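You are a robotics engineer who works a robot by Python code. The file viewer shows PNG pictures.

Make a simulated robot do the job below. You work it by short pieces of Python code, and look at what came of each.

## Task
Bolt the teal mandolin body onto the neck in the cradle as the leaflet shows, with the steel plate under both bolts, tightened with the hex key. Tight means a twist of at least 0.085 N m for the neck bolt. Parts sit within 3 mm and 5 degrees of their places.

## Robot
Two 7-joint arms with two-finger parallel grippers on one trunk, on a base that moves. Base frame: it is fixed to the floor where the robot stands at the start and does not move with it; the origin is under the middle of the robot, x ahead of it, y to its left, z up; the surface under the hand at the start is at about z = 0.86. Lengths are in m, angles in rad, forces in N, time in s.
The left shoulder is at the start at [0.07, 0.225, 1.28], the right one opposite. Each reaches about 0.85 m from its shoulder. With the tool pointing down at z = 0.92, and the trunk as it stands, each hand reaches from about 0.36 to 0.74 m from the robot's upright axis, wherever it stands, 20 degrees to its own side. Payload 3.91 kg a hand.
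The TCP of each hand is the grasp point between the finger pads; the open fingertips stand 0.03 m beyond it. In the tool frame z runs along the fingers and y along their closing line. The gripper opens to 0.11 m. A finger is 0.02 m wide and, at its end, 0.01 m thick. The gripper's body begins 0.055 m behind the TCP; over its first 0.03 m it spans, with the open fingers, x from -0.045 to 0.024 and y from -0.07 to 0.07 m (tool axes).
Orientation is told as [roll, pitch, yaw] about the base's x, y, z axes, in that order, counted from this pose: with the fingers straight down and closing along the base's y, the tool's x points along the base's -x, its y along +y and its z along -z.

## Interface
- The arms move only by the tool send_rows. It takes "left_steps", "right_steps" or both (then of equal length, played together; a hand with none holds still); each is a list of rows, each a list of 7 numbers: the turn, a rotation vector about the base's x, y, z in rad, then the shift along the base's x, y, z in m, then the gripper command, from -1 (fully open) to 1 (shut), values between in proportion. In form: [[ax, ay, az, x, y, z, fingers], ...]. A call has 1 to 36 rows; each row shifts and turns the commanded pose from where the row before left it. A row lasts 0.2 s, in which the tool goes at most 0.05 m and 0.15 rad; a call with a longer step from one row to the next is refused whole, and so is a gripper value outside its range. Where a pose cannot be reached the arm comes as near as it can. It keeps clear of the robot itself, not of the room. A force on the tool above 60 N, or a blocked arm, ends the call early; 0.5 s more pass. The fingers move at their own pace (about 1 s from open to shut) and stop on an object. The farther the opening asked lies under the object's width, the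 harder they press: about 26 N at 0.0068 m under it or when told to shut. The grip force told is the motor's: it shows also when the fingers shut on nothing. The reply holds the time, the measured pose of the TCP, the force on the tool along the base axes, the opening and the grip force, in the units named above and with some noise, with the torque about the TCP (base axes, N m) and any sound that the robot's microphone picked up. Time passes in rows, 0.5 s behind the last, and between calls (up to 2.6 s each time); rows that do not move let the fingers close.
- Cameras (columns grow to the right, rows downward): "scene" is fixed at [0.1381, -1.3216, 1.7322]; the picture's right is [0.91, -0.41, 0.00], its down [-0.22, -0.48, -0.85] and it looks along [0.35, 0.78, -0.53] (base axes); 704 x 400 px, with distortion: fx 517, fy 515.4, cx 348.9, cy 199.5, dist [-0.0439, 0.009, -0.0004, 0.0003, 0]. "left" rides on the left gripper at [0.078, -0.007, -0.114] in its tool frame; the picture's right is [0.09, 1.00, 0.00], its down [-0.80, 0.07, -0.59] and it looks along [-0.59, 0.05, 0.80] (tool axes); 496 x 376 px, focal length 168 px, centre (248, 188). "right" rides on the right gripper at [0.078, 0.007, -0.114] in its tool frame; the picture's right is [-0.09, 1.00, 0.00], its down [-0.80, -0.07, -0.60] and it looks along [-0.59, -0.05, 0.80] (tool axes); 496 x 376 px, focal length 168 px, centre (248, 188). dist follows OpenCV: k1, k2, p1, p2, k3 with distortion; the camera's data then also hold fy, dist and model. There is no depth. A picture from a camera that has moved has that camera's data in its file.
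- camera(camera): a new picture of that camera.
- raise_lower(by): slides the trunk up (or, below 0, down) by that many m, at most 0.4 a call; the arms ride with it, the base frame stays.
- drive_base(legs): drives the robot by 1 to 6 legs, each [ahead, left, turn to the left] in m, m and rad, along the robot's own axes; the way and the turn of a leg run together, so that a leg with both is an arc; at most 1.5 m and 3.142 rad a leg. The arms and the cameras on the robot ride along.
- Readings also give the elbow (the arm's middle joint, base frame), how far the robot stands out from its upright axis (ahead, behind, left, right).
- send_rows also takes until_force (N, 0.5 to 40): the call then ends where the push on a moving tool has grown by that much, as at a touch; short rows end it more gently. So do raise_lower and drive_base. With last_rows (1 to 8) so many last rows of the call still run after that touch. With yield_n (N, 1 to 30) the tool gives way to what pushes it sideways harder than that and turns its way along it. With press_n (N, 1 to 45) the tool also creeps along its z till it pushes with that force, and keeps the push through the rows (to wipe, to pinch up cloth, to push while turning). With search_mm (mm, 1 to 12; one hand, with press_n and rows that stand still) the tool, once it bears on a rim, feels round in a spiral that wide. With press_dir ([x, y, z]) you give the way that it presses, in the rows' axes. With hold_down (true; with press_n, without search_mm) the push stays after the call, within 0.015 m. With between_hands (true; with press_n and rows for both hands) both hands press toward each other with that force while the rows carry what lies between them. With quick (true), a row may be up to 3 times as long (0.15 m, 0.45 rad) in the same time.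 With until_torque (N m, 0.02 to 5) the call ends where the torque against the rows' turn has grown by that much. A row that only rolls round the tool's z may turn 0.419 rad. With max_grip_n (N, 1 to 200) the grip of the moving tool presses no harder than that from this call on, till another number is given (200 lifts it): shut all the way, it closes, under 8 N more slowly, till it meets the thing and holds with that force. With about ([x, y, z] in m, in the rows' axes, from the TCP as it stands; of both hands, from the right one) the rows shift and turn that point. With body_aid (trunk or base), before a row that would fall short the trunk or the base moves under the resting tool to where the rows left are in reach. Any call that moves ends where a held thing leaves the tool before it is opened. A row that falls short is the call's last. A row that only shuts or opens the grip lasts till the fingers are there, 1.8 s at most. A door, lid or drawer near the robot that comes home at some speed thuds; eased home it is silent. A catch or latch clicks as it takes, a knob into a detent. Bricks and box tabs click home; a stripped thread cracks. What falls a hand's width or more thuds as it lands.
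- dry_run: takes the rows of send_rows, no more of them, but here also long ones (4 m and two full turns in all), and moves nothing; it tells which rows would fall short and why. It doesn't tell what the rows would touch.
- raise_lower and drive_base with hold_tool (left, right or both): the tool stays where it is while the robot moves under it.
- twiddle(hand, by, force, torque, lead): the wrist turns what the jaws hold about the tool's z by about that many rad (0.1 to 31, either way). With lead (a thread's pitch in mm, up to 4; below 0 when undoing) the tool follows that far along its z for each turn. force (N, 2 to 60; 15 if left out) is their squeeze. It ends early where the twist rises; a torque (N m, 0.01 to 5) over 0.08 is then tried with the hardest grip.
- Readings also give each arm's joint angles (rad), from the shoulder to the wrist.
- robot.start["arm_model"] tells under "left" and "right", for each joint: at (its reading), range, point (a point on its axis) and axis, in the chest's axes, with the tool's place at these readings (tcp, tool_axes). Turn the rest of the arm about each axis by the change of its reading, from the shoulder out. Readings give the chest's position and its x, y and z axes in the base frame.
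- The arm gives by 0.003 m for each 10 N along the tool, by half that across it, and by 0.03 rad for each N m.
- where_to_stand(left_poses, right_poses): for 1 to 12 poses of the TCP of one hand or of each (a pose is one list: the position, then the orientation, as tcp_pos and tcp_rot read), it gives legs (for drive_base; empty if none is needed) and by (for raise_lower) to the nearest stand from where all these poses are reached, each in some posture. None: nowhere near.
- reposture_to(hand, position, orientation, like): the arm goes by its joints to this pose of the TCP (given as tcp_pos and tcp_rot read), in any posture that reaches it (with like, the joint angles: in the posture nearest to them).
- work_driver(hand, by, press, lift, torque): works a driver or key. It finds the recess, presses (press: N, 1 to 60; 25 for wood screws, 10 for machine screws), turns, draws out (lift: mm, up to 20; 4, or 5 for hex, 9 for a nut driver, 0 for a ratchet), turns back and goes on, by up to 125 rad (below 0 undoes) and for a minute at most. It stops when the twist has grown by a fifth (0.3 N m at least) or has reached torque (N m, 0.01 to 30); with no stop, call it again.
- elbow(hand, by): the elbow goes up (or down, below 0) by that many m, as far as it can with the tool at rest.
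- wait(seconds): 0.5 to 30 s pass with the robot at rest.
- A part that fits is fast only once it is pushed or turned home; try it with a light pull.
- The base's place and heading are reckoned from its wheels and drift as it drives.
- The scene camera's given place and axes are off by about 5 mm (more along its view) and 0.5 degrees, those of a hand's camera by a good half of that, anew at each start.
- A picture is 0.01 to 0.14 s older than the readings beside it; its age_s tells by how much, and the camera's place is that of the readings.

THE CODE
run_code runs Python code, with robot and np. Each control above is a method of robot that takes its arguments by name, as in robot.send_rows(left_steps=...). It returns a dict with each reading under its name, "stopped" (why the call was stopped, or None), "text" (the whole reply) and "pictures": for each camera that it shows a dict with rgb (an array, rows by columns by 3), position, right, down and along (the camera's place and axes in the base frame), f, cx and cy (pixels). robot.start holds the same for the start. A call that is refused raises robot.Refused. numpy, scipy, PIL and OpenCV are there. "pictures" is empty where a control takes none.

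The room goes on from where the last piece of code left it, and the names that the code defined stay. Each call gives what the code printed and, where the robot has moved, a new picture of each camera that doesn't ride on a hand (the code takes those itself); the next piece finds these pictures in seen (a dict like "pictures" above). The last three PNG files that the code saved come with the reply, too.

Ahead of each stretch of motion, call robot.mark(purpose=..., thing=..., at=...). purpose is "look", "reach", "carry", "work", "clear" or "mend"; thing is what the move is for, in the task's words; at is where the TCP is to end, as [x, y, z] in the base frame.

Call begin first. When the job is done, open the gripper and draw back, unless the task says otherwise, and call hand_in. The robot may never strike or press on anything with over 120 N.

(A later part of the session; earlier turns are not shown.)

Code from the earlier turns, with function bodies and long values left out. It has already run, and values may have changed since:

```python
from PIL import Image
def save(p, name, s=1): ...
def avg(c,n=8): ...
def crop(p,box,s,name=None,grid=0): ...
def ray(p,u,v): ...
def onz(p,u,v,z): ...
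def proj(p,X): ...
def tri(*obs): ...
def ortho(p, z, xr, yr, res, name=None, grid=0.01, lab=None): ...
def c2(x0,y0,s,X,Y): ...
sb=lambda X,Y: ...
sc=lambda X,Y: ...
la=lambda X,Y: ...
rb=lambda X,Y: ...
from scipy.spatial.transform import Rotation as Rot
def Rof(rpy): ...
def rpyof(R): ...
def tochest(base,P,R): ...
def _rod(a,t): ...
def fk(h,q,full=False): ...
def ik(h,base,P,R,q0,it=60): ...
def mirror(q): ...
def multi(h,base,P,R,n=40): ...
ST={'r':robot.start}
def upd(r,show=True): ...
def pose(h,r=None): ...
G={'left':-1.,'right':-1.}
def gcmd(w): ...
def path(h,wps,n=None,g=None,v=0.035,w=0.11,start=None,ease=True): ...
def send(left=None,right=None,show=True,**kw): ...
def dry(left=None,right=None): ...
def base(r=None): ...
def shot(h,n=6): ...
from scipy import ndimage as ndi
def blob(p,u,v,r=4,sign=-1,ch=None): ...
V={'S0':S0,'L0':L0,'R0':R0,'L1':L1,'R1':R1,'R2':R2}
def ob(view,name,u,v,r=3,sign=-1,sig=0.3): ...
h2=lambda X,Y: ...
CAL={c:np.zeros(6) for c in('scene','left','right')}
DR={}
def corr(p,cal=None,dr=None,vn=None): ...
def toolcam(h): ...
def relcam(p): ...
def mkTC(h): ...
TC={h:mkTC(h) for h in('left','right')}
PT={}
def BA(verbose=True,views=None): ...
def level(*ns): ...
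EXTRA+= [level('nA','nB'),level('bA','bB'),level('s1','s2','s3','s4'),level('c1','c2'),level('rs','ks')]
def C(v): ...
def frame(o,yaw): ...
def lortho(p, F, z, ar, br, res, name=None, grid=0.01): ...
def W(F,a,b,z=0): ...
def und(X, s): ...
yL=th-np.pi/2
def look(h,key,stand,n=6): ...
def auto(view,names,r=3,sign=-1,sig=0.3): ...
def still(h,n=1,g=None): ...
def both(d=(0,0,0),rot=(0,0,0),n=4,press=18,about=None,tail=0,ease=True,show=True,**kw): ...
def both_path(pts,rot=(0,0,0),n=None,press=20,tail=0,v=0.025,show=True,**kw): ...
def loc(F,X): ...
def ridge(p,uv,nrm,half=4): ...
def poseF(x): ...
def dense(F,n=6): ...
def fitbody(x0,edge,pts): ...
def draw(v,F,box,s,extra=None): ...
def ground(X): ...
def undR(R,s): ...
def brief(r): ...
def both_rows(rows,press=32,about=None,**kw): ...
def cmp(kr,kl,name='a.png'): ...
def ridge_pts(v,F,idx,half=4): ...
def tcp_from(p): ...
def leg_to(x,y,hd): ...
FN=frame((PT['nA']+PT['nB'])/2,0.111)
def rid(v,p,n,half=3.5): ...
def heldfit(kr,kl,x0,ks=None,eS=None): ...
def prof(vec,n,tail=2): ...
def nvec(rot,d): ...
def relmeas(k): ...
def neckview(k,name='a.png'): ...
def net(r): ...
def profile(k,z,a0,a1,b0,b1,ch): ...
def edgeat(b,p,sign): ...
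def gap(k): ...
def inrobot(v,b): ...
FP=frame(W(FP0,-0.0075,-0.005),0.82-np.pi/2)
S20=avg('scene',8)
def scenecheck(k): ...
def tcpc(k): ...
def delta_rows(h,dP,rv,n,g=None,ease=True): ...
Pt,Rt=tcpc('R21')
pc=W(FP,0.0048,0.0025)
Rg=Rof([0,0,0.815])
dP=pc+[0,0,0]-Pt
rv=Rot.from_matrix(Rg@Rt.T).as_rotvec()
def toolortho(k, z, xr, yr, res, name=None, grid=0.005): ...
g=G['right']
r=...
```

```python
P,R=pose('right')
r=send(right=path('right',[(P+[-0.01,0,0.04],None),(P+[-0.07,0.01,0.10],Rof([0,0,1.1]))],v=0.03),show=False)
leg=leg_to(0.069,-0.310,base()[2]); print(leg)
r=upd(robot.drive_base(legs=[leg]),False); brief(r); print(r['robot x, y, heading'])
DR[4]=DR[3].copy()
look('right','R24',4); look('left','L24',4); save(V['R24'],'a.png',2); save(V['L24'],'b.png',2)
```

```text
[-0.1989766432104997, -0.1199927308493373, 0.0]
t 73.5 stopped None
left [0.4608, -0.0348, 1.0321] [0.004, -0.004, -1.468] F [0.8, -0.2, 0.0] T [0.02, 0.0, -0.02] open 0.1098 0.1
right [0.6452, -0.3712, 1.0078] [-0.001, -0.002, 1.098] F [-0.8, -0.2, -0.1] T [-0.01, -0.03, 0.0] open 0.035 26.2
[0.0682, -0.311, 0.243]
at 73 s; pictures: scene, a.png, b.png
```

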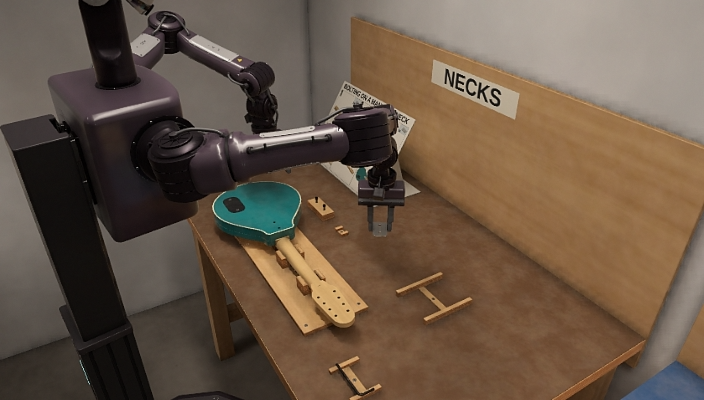

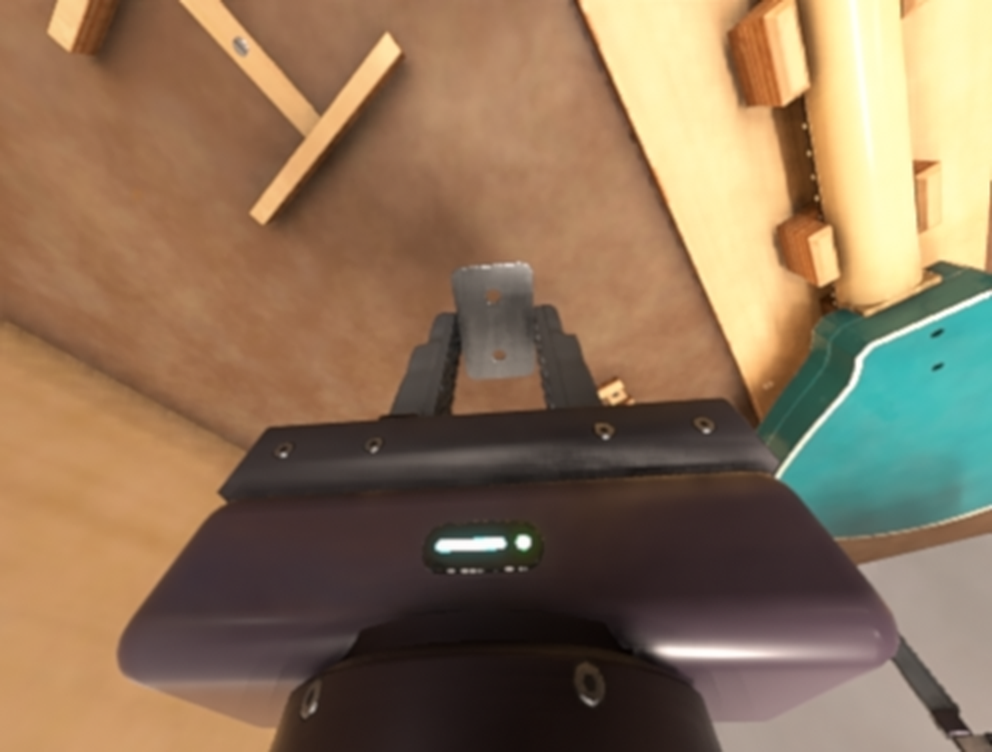

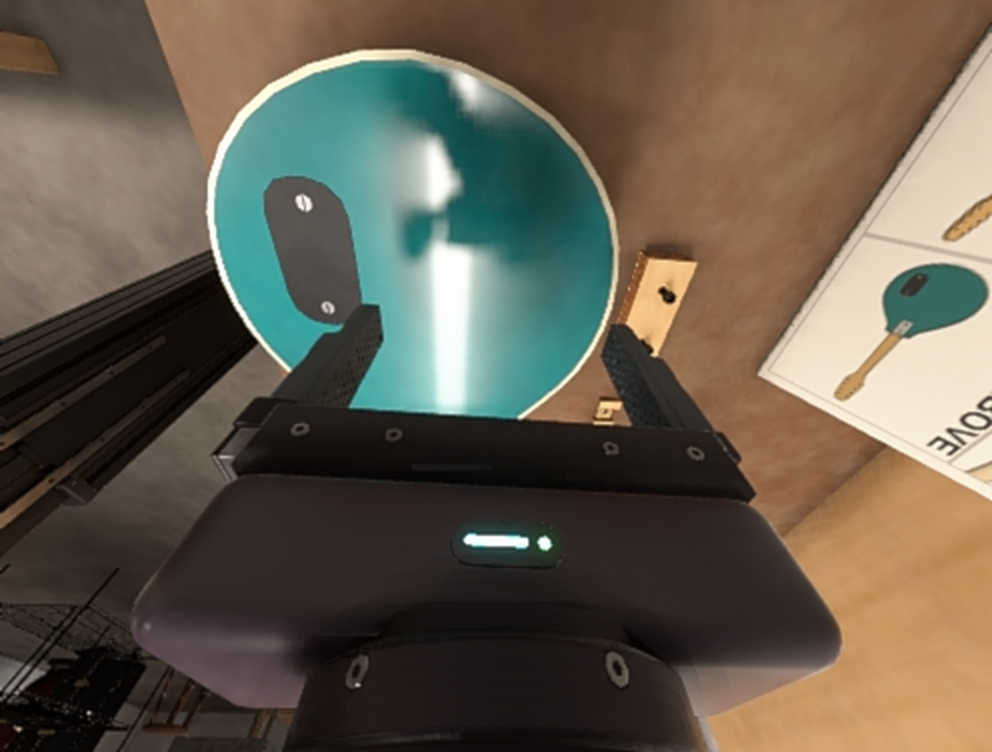

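```python
FS=frame(W(FN,0.0,-0.0016,0.022),0.109)
q=C('R24')
for uv in[h2(937,332),h2(938,367)]: print(loc(FS,onz(q,*blob(V['R24'],*uv,4),FS[0][2])))
b1=tri((C('S0'),*sb(533,90)[1:]),(C('L0'),*la(1063,705)[1:]),(C('L8'),*h2(709,17)))
print(b1, tri((C('S0'),*sb(571,126)[1:]),(C('L0'),*la(969,705)[1:]),(C('L8'),*h2(709,17))), onz(C('L24'),*h2(668,294),0.897))
tR=und(W(FS,0.05,0.005,0.03+0.025),4); tL=np.array([0.605,-0.035,0.965])
PL,RLc=pose('left')
rr=path('right',[(tR+[0.04,-0.03,0.01],Rof([0,0,1.6])),(tR,Rof([0,0,0.109+np.pi/2]))],v=0.03)
ll=path('left',[(tL+[-0.02,0,0.05],Rof([0,0,yL])),(tL,None)],n=len(rr),g=gcmd(0.03))
dry(ll,rr)
```

```text
[ 0.0009 -0.0151  0.    ]
[0.0009 0.0169 0.    ]
(array([ 0.6053, -0.0544,  0.8938]), [0.0131, 0.0199, 0.0284]) (array([ 0.6083, -0.0843,  0.8958]), [0.0008, 0.0012, 0.0008]) [ 0.5995 -0.0313  0.897 ]
every row is in reach
at 73 s; pictures: scene
```

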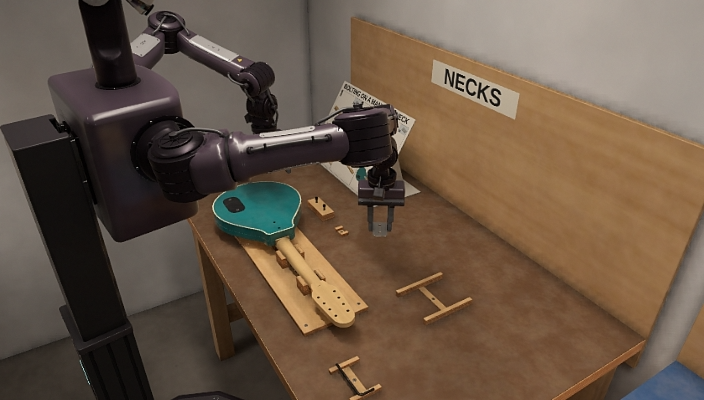

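```python
robot.mark(purpose='carry',thing='steel plate',at=[0.431,-0.189,0.97])
r=send(ll+still('left',1,gcmd(0.03)),rr+still('right',1),show=False); brief(r)
look('right','R25',4); look('left','L25',4)
crop(V['R25'],(200,90,360,215),7,'a.png',10); crop(V['L25'],(190,90,310,215),7,'b.png',10);
```

```text
t 76.7 stopped None
left [0.6061, -0.0335, 0.964] [0.004, -0.003, -1.462] F [0.2, 0.5, 0.2] T [-0.02, 0.0, 0.0] open 0.0301 0.0
right [0.4807, -0.1779, 0.9936] [0.001, -0.002, 1.676] F [-0.2, 0.7, -0.4] T [0.0, 0.0, 0.04] open 0.035 25.8
at 77 s; pictures: scene, a.png, b.png
```

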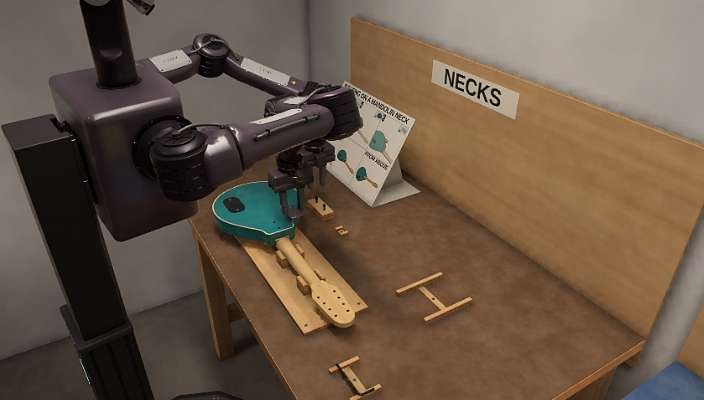

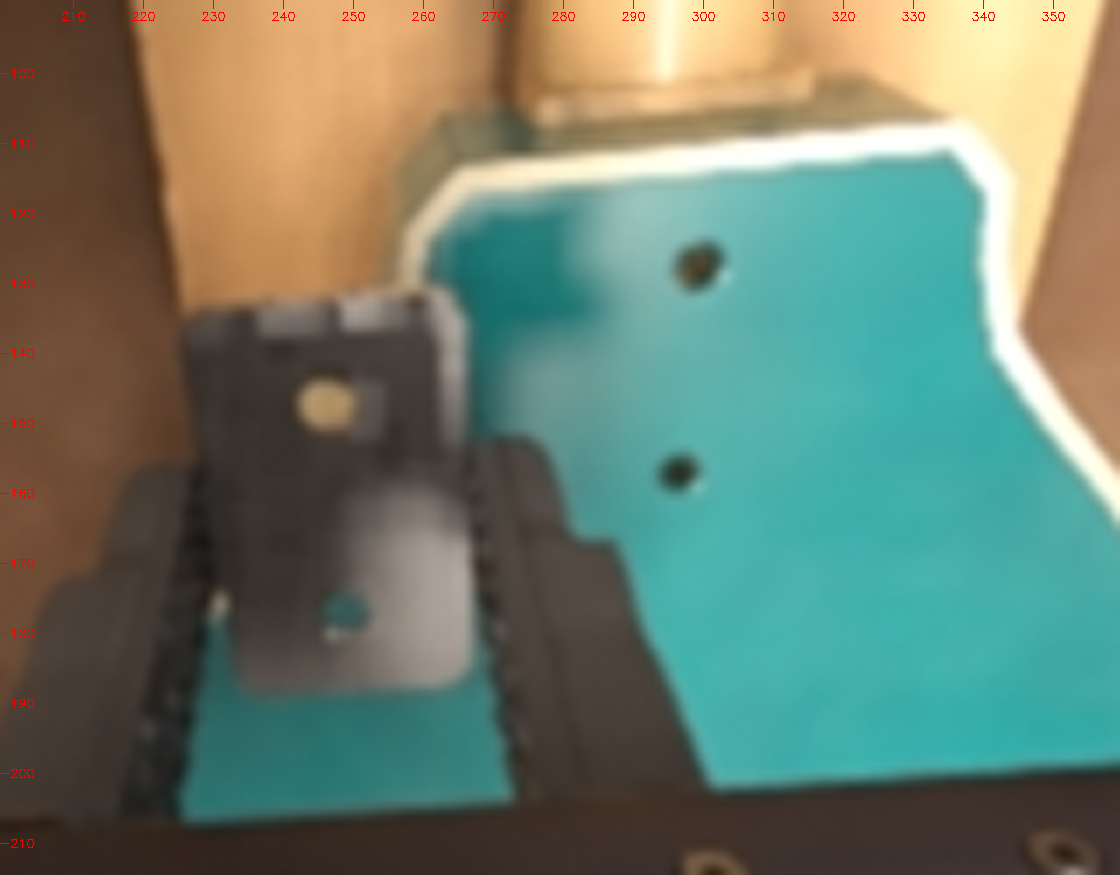

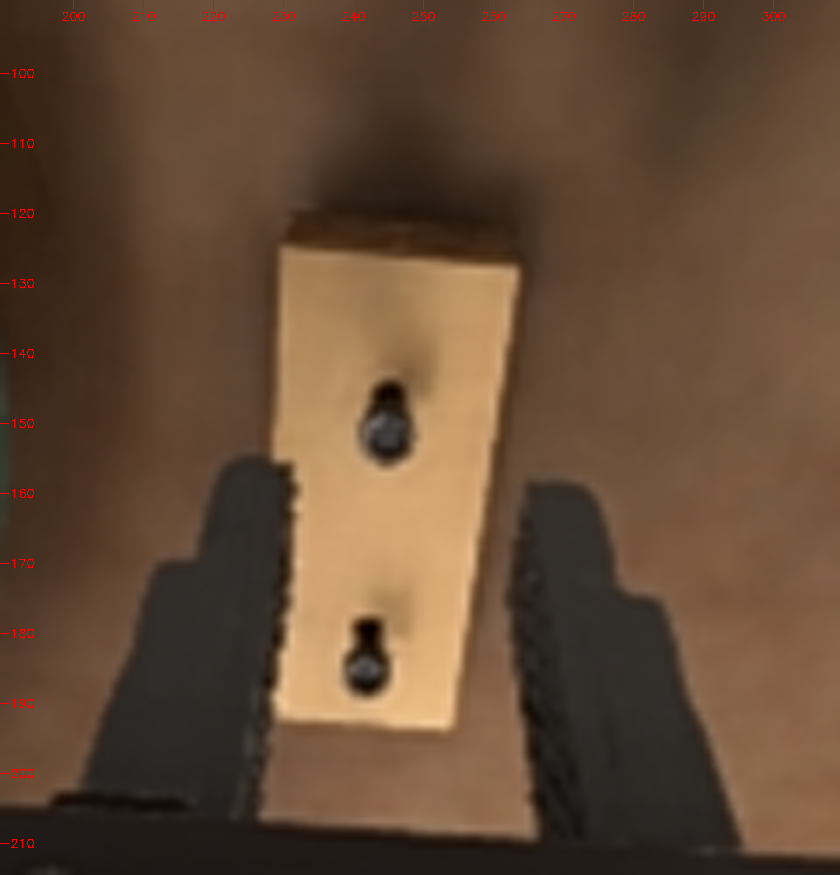

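```python
def intool(k,uv,z):
    t=corr(TC[V[k]['cam']]); return onz(t,uv[0],uv[1],z)
toolortho('R25',0.0541,(-0.035,0.045),(-0.1,0.0),0.0001,'a.png')
uB=blob(V['R25'],*c2(200,90,7,699,267),5); uA=blob(V['R25'],*c2(200,90,7,679,472),5)
hB=intool('R25',uB,0.0541); hA=intool('R25',uA,0.0541); print(hB,hA,np.linalg.norm(hB-hA))
pB=intool('R25',blob(V['R25'],*c2(200,90,7,326,405),5,1),0.0287); print('plate near hole',pB,intool('R23',blob(V['R23'],246,147,5),0.0287),intool('R23',blob(V['R23'],249,177,4),0.0287))
print('in seat frame',loc(FS,onz(C('R25'),*uB,FS[0][2])),loc(FS,onz(C('R25'),*uA,FS[0][2])),tcpc('R25')[0],rpyof(tcpc('R25')[1]))
toolortho('R25',0.0275,(-0.04,0.04),(-0.03,0.03),0.0001,'b.png');
```

```text
[0.0214 0.0524 0.0541] [-0.0102  0.0519  0.0541] 0.031611034734554476
plate near hole [0.0164 0.0001 0.0287] [ 0.0167 -0.0001  0.0287] [-0.0148 -0.0002  0.0287]
in seat frame [ 0.001  -0.0153  0.    ] [0.0016 0.0164 0.    ] [ 0.4829 -0.1777  0.9937] [-0.0009 -0.0035  1.678 ]
at 77 s; pictures: a.png, b.png
```

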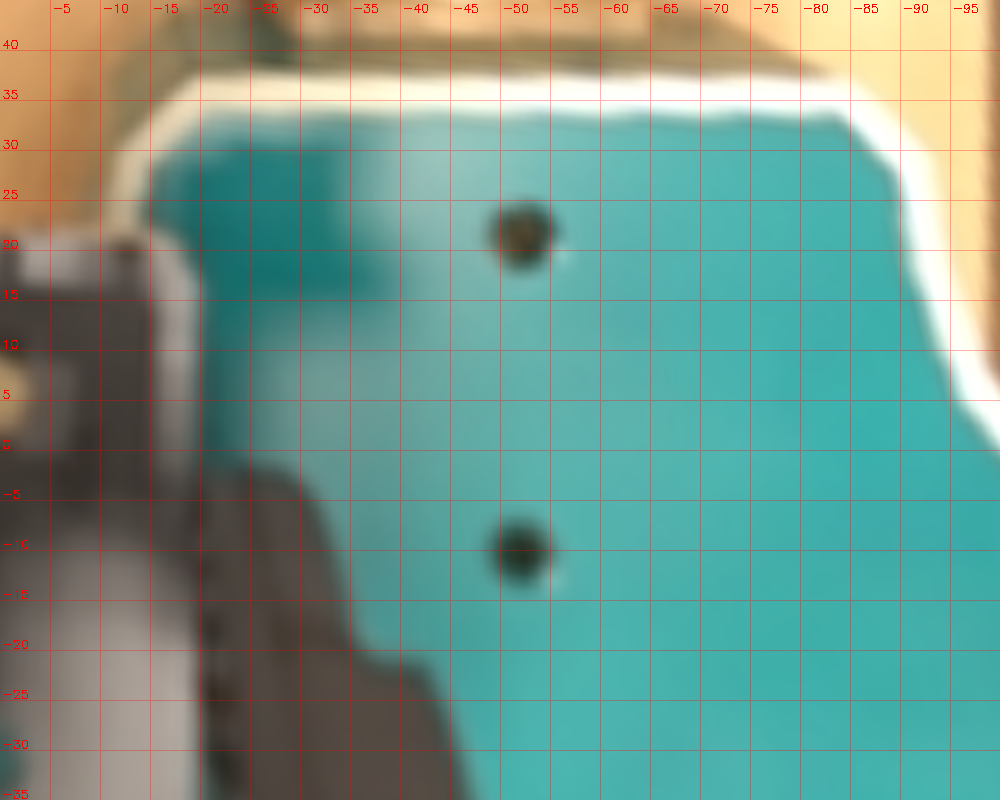

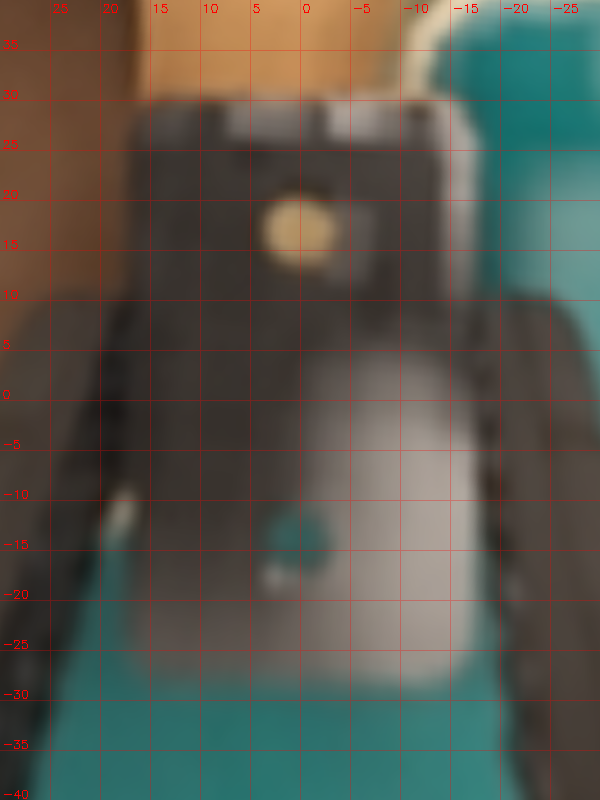

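```python
P,R=pose('right'); Rlev=Rof([0,0,rpyof(R)[2]+0.003])
d=R@np.array([0.0047,0.0524,0]); d[2]=0
rr=path('right',[(P+0.8*d+[0,0,-0.008],Rlev),(P+d+[0,0,-0.020],None)],n=7)+still('right',2)
r=send(right=rr,show=False); brief(r)
look('right','R26',4)
zb=pose('right')[0][2]-0.9395; print(zb)
a=toolortho('R26',zb,(-0.04,0.045),(-0.055,0.055),0.0001,'a.png')
```

```text
t 79.0 stopped None
left [0.6061, -0.0335, 0.9639] [0.004, -0.003, -1.462] F [0.21, 0.33, 0.0] T [0.0, 0.0, 0.02] open 0.0301 0.1
right [0.4291, -0.1886, 0.9731] [0.0, -0.003, 1.684] F [-0.1, 0.03, -0.4] T [0.01, -0.01, 0.01] open 0.035 26.3
0.03359999999999996
at 79 s; pictures: scene, a.png
```

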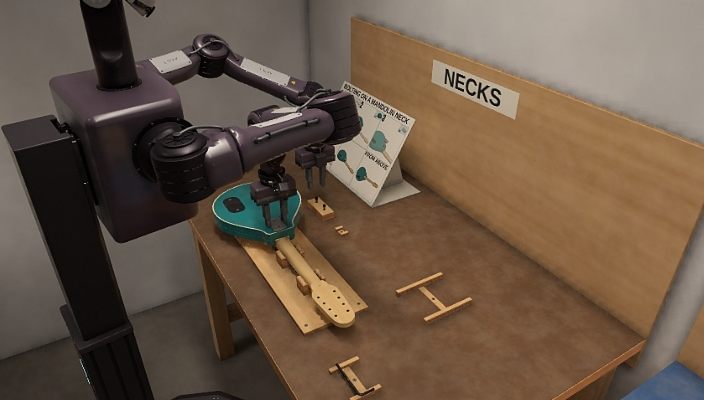

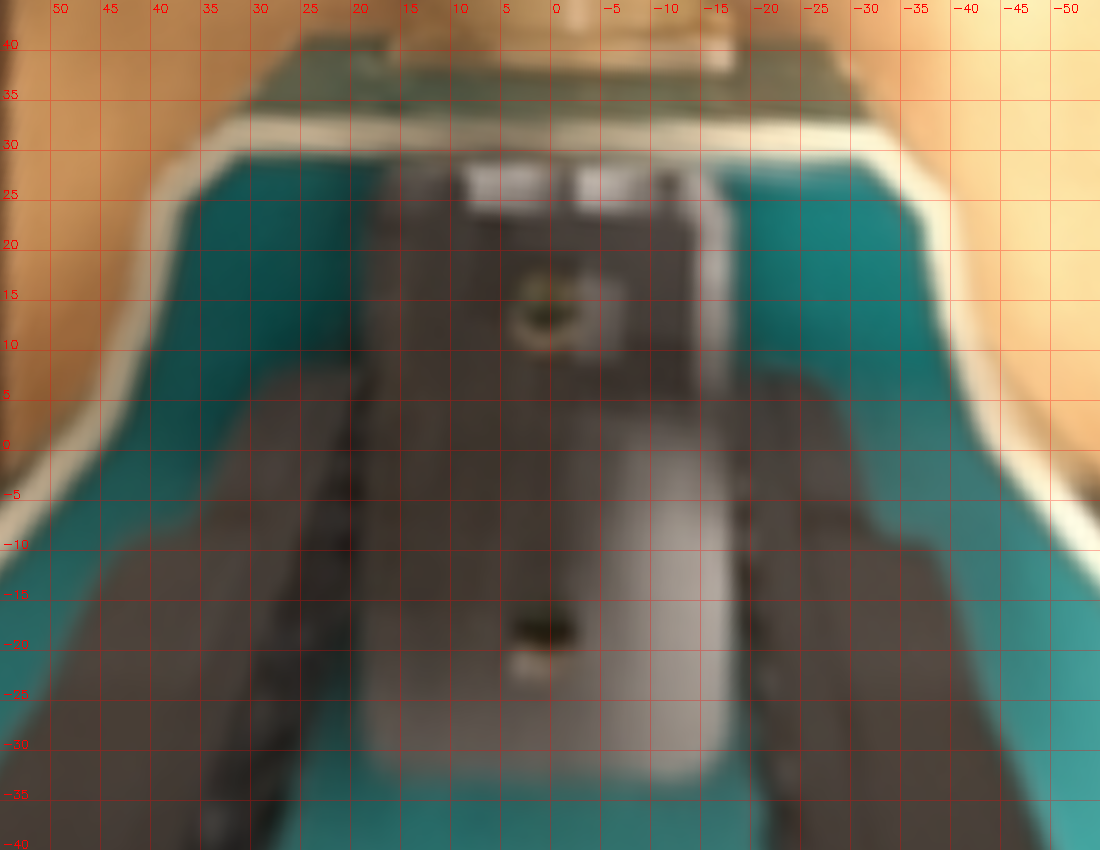

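```python
def tongue(k,z,cx,cy):
    """binding centre lines of the tongue in the tool frame; cx,cy = rough place of the holes' middle"""
    t=corr(TC[V[k]['cam']]); g=np.minimum(V[k]['rgb'][...,0],V[k]['rgb'][...,2]).astype(float)
    def rg(p0,d):
        s=np.arange(-0.004,0.004,0.00005); X=np.c_[p0[0]+s*d[0],p0[1]+s*d[1],np.full(len(s),z)]; uv=proj(t,X)
        v=ndi.map_coordinates(g,[uv[:,1],uv[:,0]],order=3); lo=max(v[:8].mean(),v[-8:].mean()); w=np.clip(v-(lo+0.4*(v.max()-lo)),0,None); return p0+np.array(d)*(w@s)/w.sum()
    e=np.array([rg(np.array([cx+0.030,cy+y]),(1,0)) for y in(-0.028,-0.025,-0.022,0.022,0.025,0.028)]); 
    return e,rg
e26,rg=tongue('R26',zb,0.001,0); e25,rg25=tongue('R25',0.0541,0.0056,0.0522)
for e in(e25,e26): print(np.polyfit(e[:,1]-e[:,1].mean(),e[:,0],1))
for x,hw in((0.02,0.039),(0.015,0.040),(0.01,0.041),(0.005,0.043)):
    a,b_=rg(np.array([x,hw]),(0,1)),rg(np.array([x,-hw]),(0,1)); print(x,(a[1]+b_[1])/2,a[1]-b_[1])
```

```text
[0.0032 0.0354]
[-0.0147  0.0311]
0.02 -3.549420210372661e-05 0.07878500603410979
0.015 -6.091163462364213e-05 0.08067173259072952
0.01 -0.0003669549357822287 0.08417462981690405
0.005 -0.00017383030881215275 0.08785519419507654
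at 79 s; pictures: none, as the robot has not moved
```

```python
P,R=pose('right'); d=R@np.array([0.00045,-0.0001,0])
rows=[[0,0,-0.005,float(d[0]/2),float(d[1]/2),-0.0007,1.0]]*2+[[0,0,0,0,0,-0.0006,1.0]]*10
r=send(right=rows,until_force=2.5,show=False); brief(r)
look('right','R27',4)
a=toolortho('R27',0.030,(-0.04,0.045),(-0.055,0.055),0.0001,'a.png')
def platecheck(k,z):
    e,rg=tongue(k,z,0.001,0); print('end',np.polyfit(e[:,1],e[:,0],1))
    print('sides',[round((rg(np.array([x,hw]),(0,1))[1]+rg(np.array([x,-hw]),(0,1))[1])/2*1000,2) for x,hw in((0.02,0.039),(0.015,0.040),(0.01,0.041),(0.005,0.043))])
platecheck('R27',0.030)
```

```text
t 81.0 stopped stopped in row 8 (right hand): the force on the tool changed by as much as was asked; the commanded pose now lies on the row's line, as far along as the tool got
left [0.6062, -0.0335, 0.9638] [0.004, -0.003, -1.463] F [0.0, 0.5, -0.8] T [-0.02, -0.01, 0.02] open 0.0301 0.0
right [0.4303, -0.1895, 0.9714] [0.001, -0.002, 1.675] F [-0.2, 0.3, 0.4] T [0.0, -0.02, -0.01] open 0.035 25.5
  ! stopped in row 8 (right hand): the force on the tool changed by as much as was asked; the commanded pose now lies on the row's line, as far along as the tool got
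end [-0.0049  0.0309]
sides [np.float64(0.93), np.float64(0.96), np.float64(0.85), np.float64(0.81)]
at 81 s; pictures: scene, a.png
```

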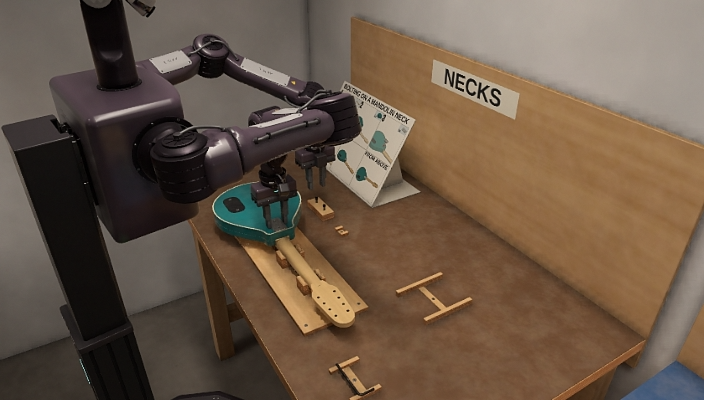

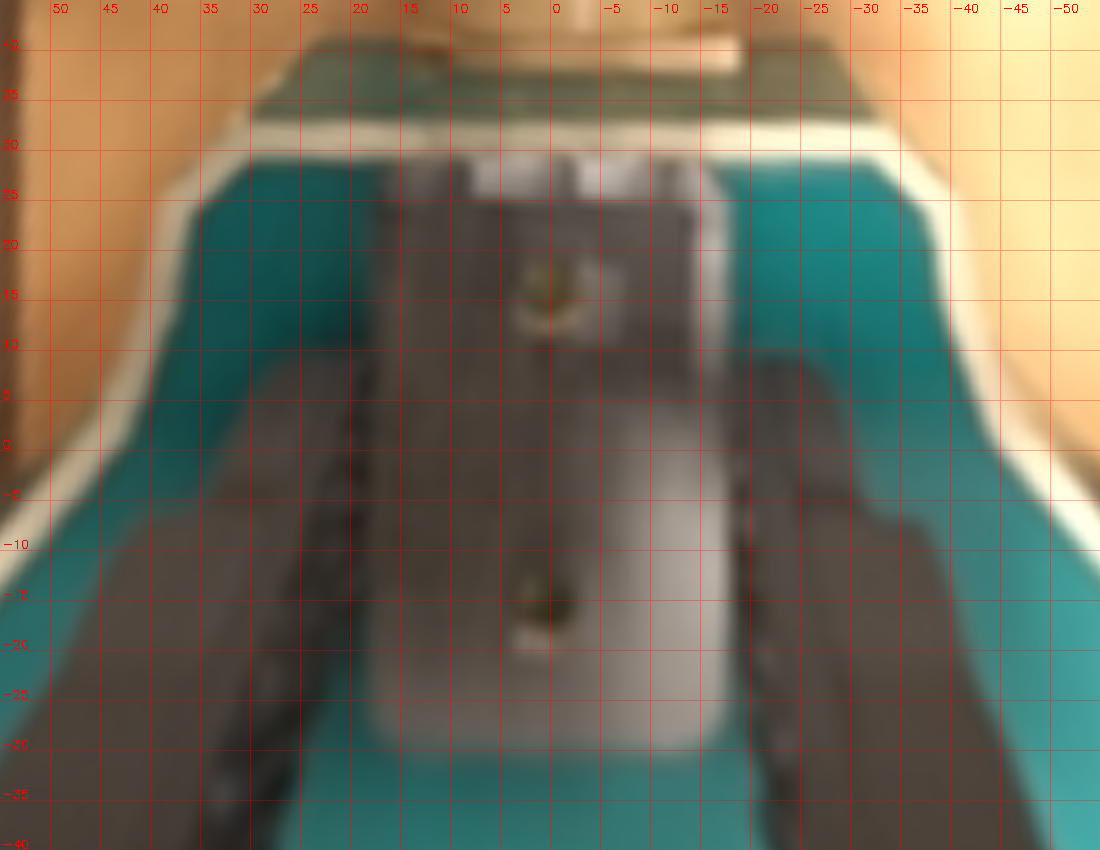

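```python
P,R=pose('right'); d=R@np.array([0.0003,0.001,0])
r=send(right=[[0,0,0,float(d[0]),float(d[1]),0,1.0]]+still('right',2),show=False); brief(r)
look('right','R28',4); platecheck('R28',0.030); a=toolortho('R28',0.030,(-0.04,0.045),(-0.055,0.055),0.0001,'a.png')
```

```text
t 81.8 stopped None
left [0.6061, -0.0334, 0.964] [0.004, -0.003, -1.462] F [0.33, -0.07, -0.15] T [-0.04, 0.0, 0.0] open 0.0301 0.1
right [0.4278, -0.1891, 0.9716] [0.001, -0.002, 1.675] F [0.25, 0.08, 0.03] T [-0.05, 0.0, 0.0] open 0.035 26.2
end [-0.0049  0.0306]
sides [np.float64(-0.88), np.float64(-0.78), np.float64(-0.98), np.float64(-0.75)]
at 82 s; pictures: scene, a.png
```

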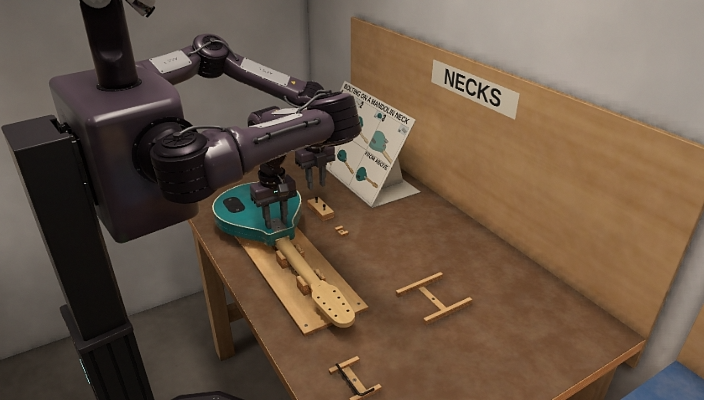

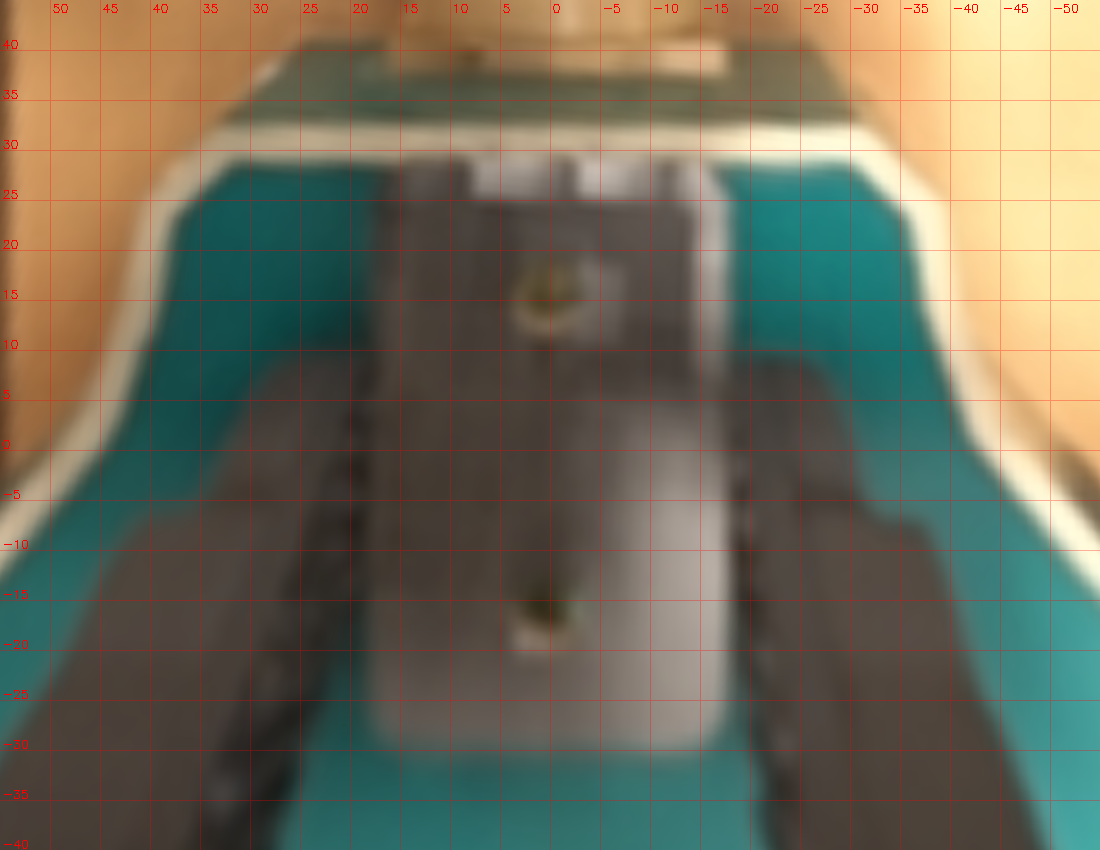

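```python
P,R=pose('right'); d=R@np.array([0.0001,-0.0004,0])
r=send(right=[[0,0,0,float(d[0]),float(d[1]),-0.0004,1.0],[0,0,0,0,0,-0.0008,1.0]]+still('right',3),show=False); brief(r)
look('right','R29',4); platecheck('R29',0.030); a=toolortho('R29',0.030,(-0.04,0.045),(-0.055,0.055),0.0001,'a.png')
```

```text
t 82.9 stopped None
left [0.6059, -0.0332, 0.9639] [0.004, -0.003, -1.462] F [0.17, 0.06, 0.12] T [-0.02, 0.02, 0.0] open 0.0301 0.1
right [0.4282, -0.1889, 0.9714] [-0.001, -0.002, 1.675] F [-0.36, 0.9, 3.58] T [-0.01, -0.06, 0.03] open 0.035 26.1
end [-0.0052  0.0307]
sides [np.float64(-0.29), np.float64(-0.42), np.float64(-0.29), np.float64(-0.41)]
at 83 s; pictures: scene, a.png
```

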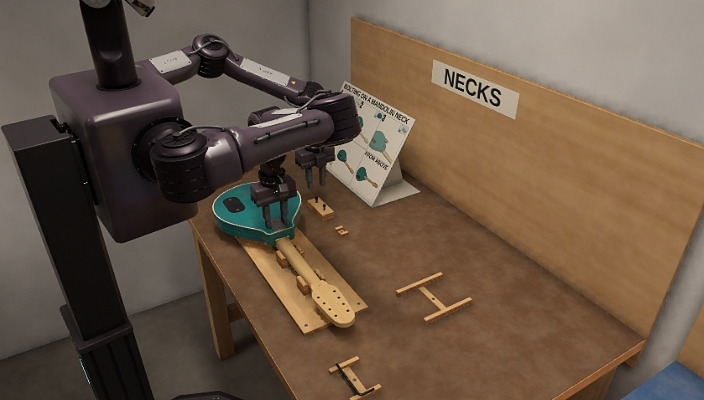

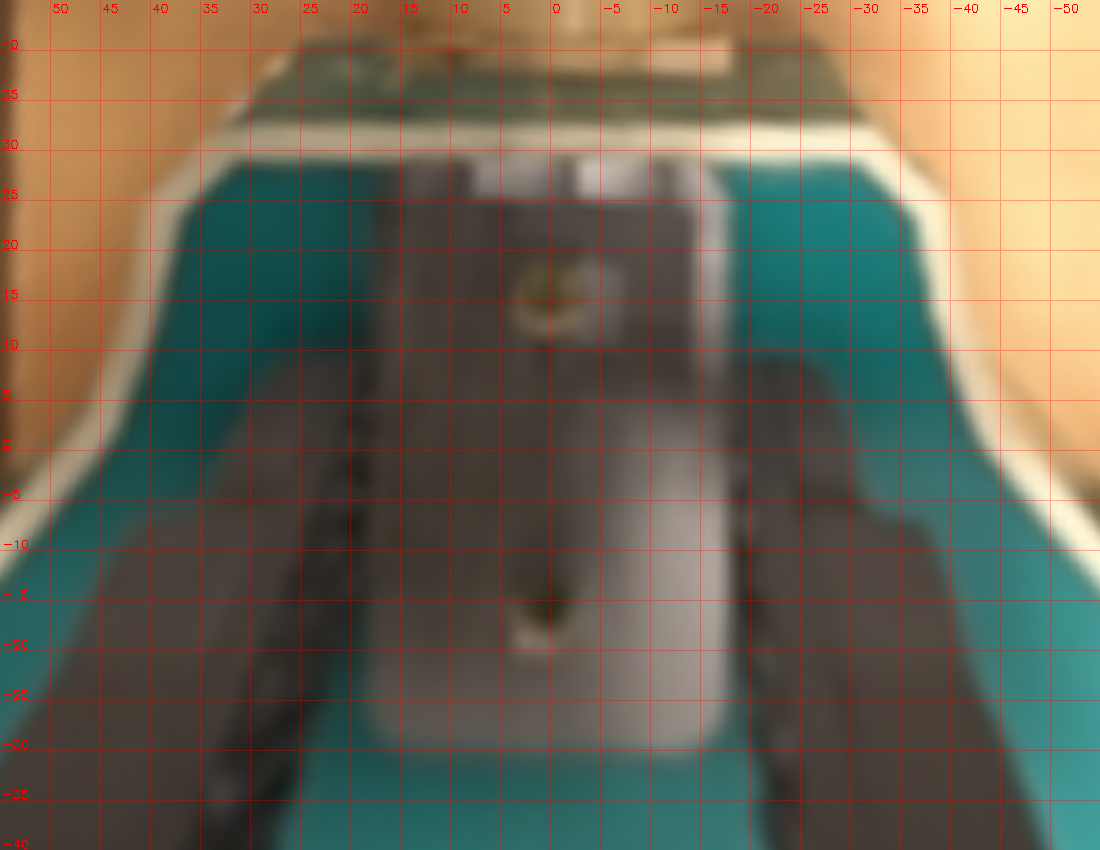

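```python
FK0=frame(PT['ks']*[1,1,0]+[0,0,0.869],0.11)
Image.fromarray(np.hstack([lortho(C(k),FK0,0,(-0.045,0.045),(-0.06,0.06),0.00025) for k in('R1','R2','S0')])).save('a.png')
qR=ST['r']['right_joint angles']; qL=ST['r']['left_joint angles']; B=base(); print(B,qR,qL)
kp=W(FK0,-0.018,0.008,0.024)
QP={}
for opt,yw in((1,0.11+np.pi/2),(2,0.11-np.pi/2)):
    q=np.array(qR)
    for t in np.linspace(0,1,6): q,e,m=ik('right',B,pose('right')[0]*(1-t)+kp*t,Rof([0,0,1.675*(1-t)+yw*t]),q,30)
    print('pick option',opt,q,e,m); QP[opt]=q
for yw in(-1.46,0.11,-0.7):
    print('left drive',yw,ik('left',B,W(FS,0,0,0.10),Rof([0,0,yw]),qL))
```

```text
(0.0683, -0.3109, 0.243, 1.3214) [1.642, 0.117, -1.923, 1.768, -1.216, 0.0, 1.78] [1.688, 0.279, -2.145, 1.161, -1.101, 0.307, 0.789]
pick option 1 [ 1.5164  1.7829 -2.1657  2.0535 -0.9788 -0.2713  0.3167] 6.206335383118183e-17 0.39989438829797797
pick option 2 [-0.7229  0.6927  0.6197  1.9581 -1.4661 -0.6656  3.002 ] 0.02872205134465371 0.0
left drive -1.46 (array([ 1.9882,  0.2673, -2.0667,  2.0051, -1.0661,  0.2167,  1.5588]), np.float64(1.2586013583571652e-16), np.float64(0.3999850196025525))
left drive 0.11 (array([ 1.6168,  0.3736, -1.6836,  1.9426, -1.4661,  0.0104,  3.002 ]), np.float64(0.0013932830533477413), np.float64(0.0))
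left drive -0.7 (array([ 1.9882,  0.2673, -2.0667,  2.005 , -1.0661,  0.2168,  2.3187]), np.float64(8.582937747229195e-17), np.float64(0.39997018485263713))
at 83 s; pictures: a.png
```

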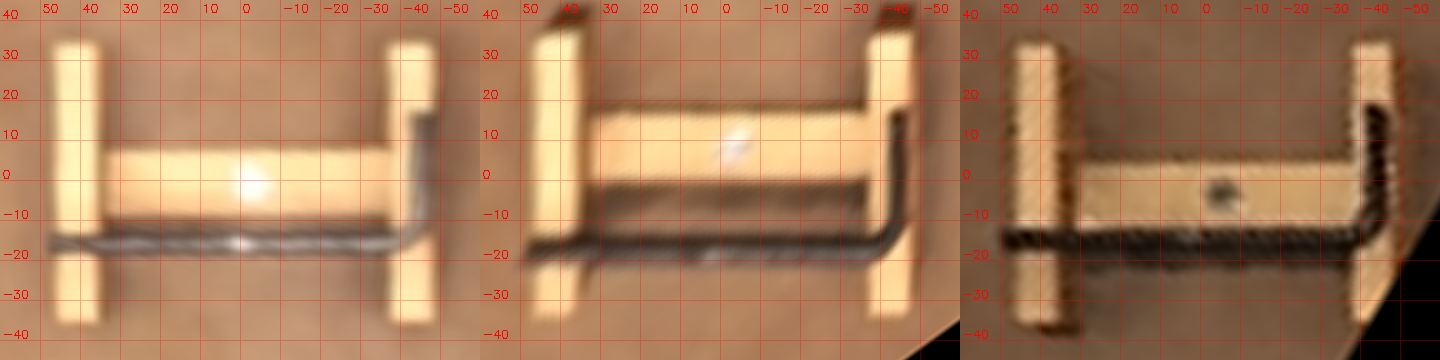

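```python
def ikpath(h,B,P0,R0_,P1,R1_,q,n=6):
    rv=Rot.from_matrix(R1_@R0_.T).as_rotvec(); mm=9; ee=0; q=np.array(q); trav=0
    for t in np.linspace(0,1,n+1)[1:]:
        q2,e,m=ik(h,B,P0+(P1-P0)*t,Rot.from_rotvec(rv*t).as_matrix()@R0_,q,14); trav+=np.abs(q2-q).max(); q=q2; mm=min(mm,m); ee=max(ee,e)
    return q,ee,mm,trav,np.linalg.norm(rv)
Rb=_rod([0,0,1],B[2]); res=[]
Pd=W(FS,0,0,0.13); Rd=Rof([0,0,-1.46]); qd=ik('left',B,Pd,Rd,qL)[0]
for pos in([0.45,-0.05,1.08],[0.45,-0.15,1.08]):
  Hk=np.array([B[0],B[1],0])+Rb@np.array(pos)
  for az in(0.3,0.8,1.3,1.57):
    for el in(0,0.4,0.8):
      zR=Rb@np.array([np.cos(az)*np.cos(el),np.sin(az)*np.cos(el),-np.sin(el)])
      t=np.array([0,0,-1.])-zR*(-zR[2]); t/=np.linalg.norm(t)
      RRh=np.c_[-t,np.cross(zR,-t),zR]
      qr,er,mr,tr,ar=ikpath('right',B,kp+[0,0,0.08],Rof([0,0,1.68]),Hk-0.025*zR,RRh,QP[1])
      for sg in(1,-1):
        RLh=np.c_[np.cross(sg*zR,t),sg*zR,t]
        ql,el_,ml,tl,al=ikpath('left',B,Pd,Rd,Hk-0.06*t,RLh,qd)
        if er<0.002 and el_<0.002: print(pos,az,el,'short leg',('toward' if RLh[:,0]@(-RRh[:,1])>0 else 'away'),'R %.2f %.2f %.2f'%(mr,tr,ar),'L %.2f %.2f %.2f'%(ml,tl,al),qr.round(1),ql.round(1))
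```

```text
[0.45, -0.05, 1.08] 1.3 0.8 short leg toward R 0.00 2.53 3.01 L 0.41 1.01 1.61 [ 1.9  1.  -2.1  2.2 -0.5  0.2 -1.7] [ 1.7  0.7 -1.7  1.8 -0.8  0.6  2.6]
[0.45, -0.05, 1.08] 1.3 0.8 short leg away R 0.00 2.53 3.01 L 0.39 1.91 1.84 [ 1.9  1.  -2.1  2.2 -0.5  0.2 -1.7] [ 2.   0.6 -2.2  1.8 -0.4  0.7 -0.3]
[0.45, -0.15, 1.08] 1.3 0 short leg toward R 0.02 2.49 3.04 L 0.09 1.31 1.43 [ 1.3  1.3 -2.1  1.9  0.5  0.8 -2. ] [ 2.1 -0.3 -2.   1.2 -1.2  0.6  2.8]
[0.45, -0.15, 1.08] 1.3 0 short leg away R 0.02 2.49 3.04 L 0.06 1.73 1.71 [ 1.3  1.3 -2.1  1.9  0.5  0.8 -2. ] [ 2.2 -0.3 -2.1  1.3 -1.   0.8 -0.2]
[0.45, -0.15, 1.08] 1.3 0.4 short leg toward R 0.03 2.45 3.03 L 0.23 1.19 1.48 [ 1.7  1.4 -2.2  2.1 -0.2  0.6 -2.1] [ 1.8  0.1 -1.7  1.5 -1.1  0.4  2.8]
[0.45, -0.15, 1.08] 1.3 0.4 short leg away R 0.03 2.45 3.03 L 0.44 1.62 1.74 [ 1.7  1.4 -2.2  2.1 -0.2  0.6 -2.1] [ 2.1  0.  -2.1  1.6 -0.6  0.6 -0. ]
[0.45, -0.15, 1.08] 1.3 0.8 short leg toward R 0.06 2.31 3.01 L 0.35 1.08 1.61 [ 1.7  1.3 -1.8  2.1 -0.7  0.3 -2. ] [ 1.6  0.4 -1.6  1.6 -0.9  0.4  2.7]
[0.45, -0.15, 1.08] 1.3 0.8 short leg away R 0.06 2.31 3.01 L 0.44 1.72 1.84 [ 1.7  1.3 -1.8  2.1 -0.7  0.3 -2. ] [ 1.9  0.3 -2.1  1.7 -0.3  0.6 -0.1]
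at 83 s; pictures: none, as the robot has not moved
```

```python
ims=[crop(V['L25'],(232,138,258,164),15,grid=5),crop(V['L25'],(229,170,255,196),15,grid=5),crop(V['L8'],(338,0,364,26),15,grid=5)]
ims2=[crop(V['L1'],(355,69,381,95),15,grid=5),crop(V['L1'],(377,69,403,95),15,grid=5),crop(V['L24'],(321,134,347,160),15,grid=5)]
ims3=[crop(S20,(303,188,329,214),15,grid=5),crop(V['R13'],(118,186,144,212),15,grid=5),crop(V['R20'],(343,182,369,208),15,grid=5)]
Image.fromarray(np.vstack([np.hstack(ims),np.hstack(ims2),np.hstack(ims3)])).save('a.png')
```

```text
at 83 s; pictures: a.png
```

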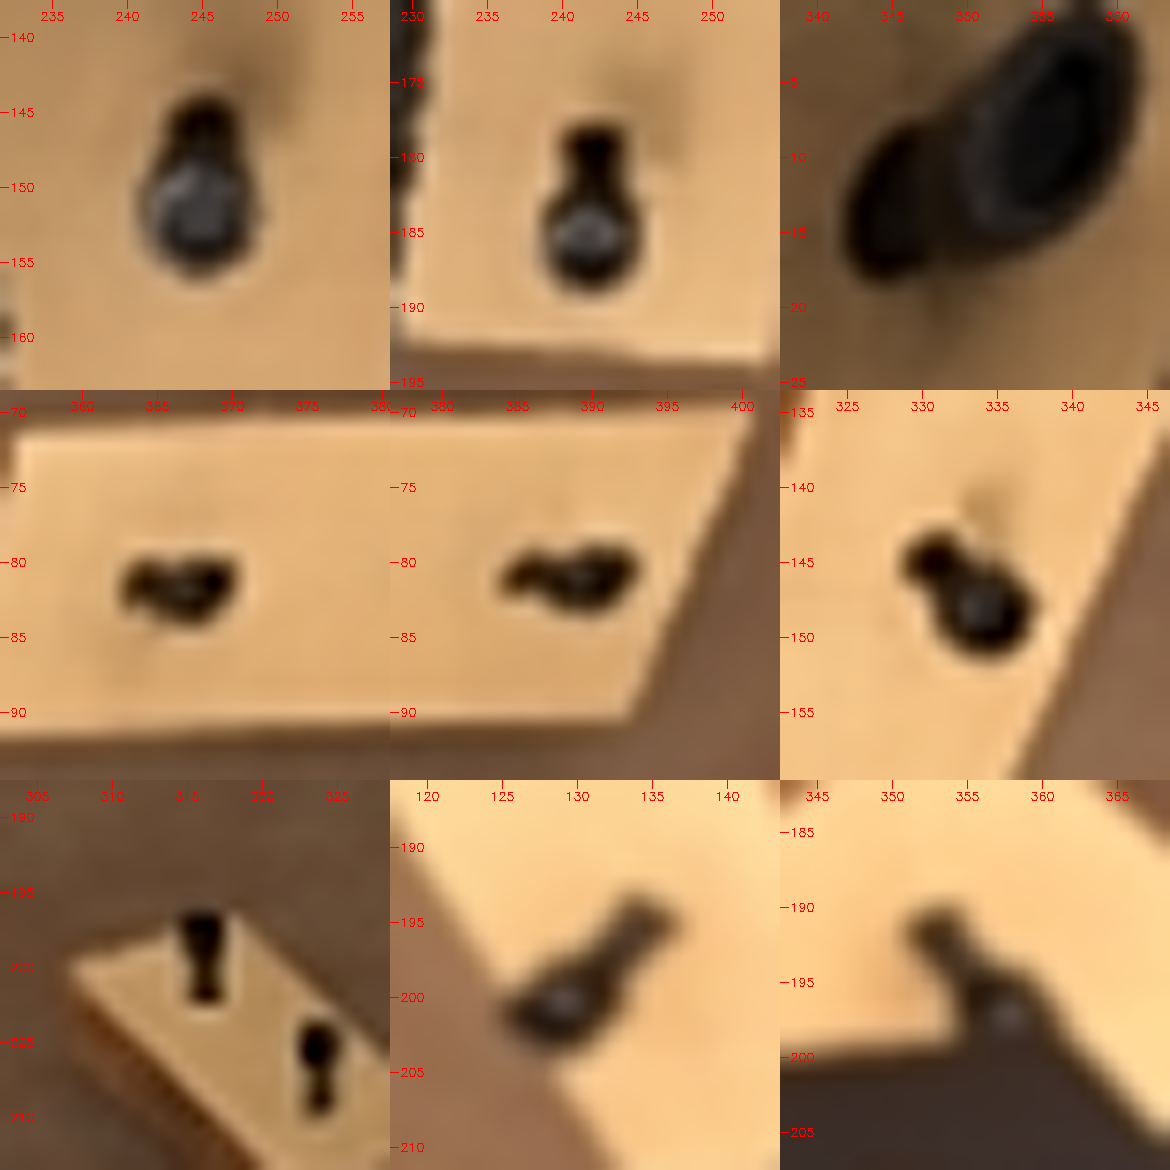

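```python
for v,n,u,w in [('L25','t1',244.6,152.5),('L24','t1',334.4,148.6),('L1','t1',390.8,80.7),('S20','t1',315.8,197.3),
                ('L25','t2',241.8,186.2),('L8','t2',356.2,7.7),('L1','t2',368.0,81.5),('R13','t2',128.0,201.2),('S20','t2',323.7,204.5),
                ('L25','f1',245.1,146.4),('L24','f1',330.9,145.0),('L1','f1',385.7,81.2),('S20','f1',316.2,201.5),
                ('L25','f2',242.1,179.7),('L8','f2',345.2,13.0),('L1','f2',364.2,81.6),('R13','f2',134.6,195.2),('S20','f2',323.8,209.0)]: ob(v,n,u,w,sign=0,sig=0.4)
ob('S20','sA',*c2(200,160,6,446,373),3); ob('S20','sB',*c2(200,160,6,475,407),3)
ob('R24','sB',*h2(937,332),4); ob('R24','sA',*h2(938,367),4); ob('R25','sB',*uB,sign=0); ob('R25','sA',*uA,sign=0)
ob('L24','d1',*h2(304,203),5,1); ob('L24','d2',*h2(328,307),4,1); ob('S20','d1',*c2(200,160,6,180,238),3,1,.4); ob('S20','d2',*c2(200,160,6,225,298),3,1,.4)
ob('L21','d1',*h2(120,387),sign=0,sig=.6); ob('L21','d2',*h2(160,443),sign=0,sig=.6)
ob('L24','rs',*h2(607,412),sign=0,sig=.6); ob('R24','rs',*h2(617,394),sign=0,sig=.6); ob('R20','rs',*h2(608,300),sign=0,sig=.5); ob('R20','s2',*h2(840,220),sign=0,sig=.6); ob('R24','s2',*h2(768,385),sign=0,sig=.7)
EXTRA+= [level('t1','t2'),level('f1','f2'),level('sA','sB'),level('d1','d2')]
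import inspect
src_vn=0.0002
_BA=BA
code=_BA.__code__
BA.__code__=code.replace(co_consts=tuple(0.0005 if c==0.0002 else 0.0012 if c==0.0006 else c for c in code.co_consts))
s=BA(False); print(s.cost,len(s.fun),DR,CAL)
for n in('t1','f1','t2','f2','sA','sB','d1','d2','nA','nB','rs','ks'): print(n,PT[n])
```

```text
moved S20 d1 229.5 199.16666666666666 230.35667752442998 196.17915309446258
moved S20 d2 237.0 209.16666666666666 238.00373134328356 212.6865671641791
56.499443370906484 429 {1: array([-0.0002,  0.0007,  0.0012]), 2: array([0.001 , 0.0003, 0.0038]), 3: array([0.0009, 0.0002, 0.0039]), 4: array([0.0017, 0.0011, 0.0026])} {'scene': array([-0.0017,  0.0028,  0.0093,  0.0007, -0.0016,  0.0011]), 'left': array([ 0.0013,  0.0005, -0.0023,  0.004 , -0.0025, -0.0007]), 'right': array([ 0.0003,  0.0013,  0.0019, -0.0016, -0.0016,  0.0003])}
t1 [ 0.6033 -0.0352  0.8971]
f1 [ 0.6042 -0.0348  0.8807]
t2 [ 0.6095 -0.0841  0.8972]
f2 [ 0.6089 -0.0845  0.8807]
sA [ 0.4298 -0.1719  0.9389]
sB [ 0.433  -0.2036  0.9389]
d1 [ 0.3478 -0.0074  0.9389]
d2 [ 0.3544 -0.071   0.9388]
nA [ 0.4284 -0.1718  0.9171]
nB [ 0.4318 -0.2036  0.9171]
rs [ 0.6209 -0.1879  0.8609]
ks [ 0.4353 -0.6809  0.8609]
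at 83 s; pictures: none, as the robot has not moved
```

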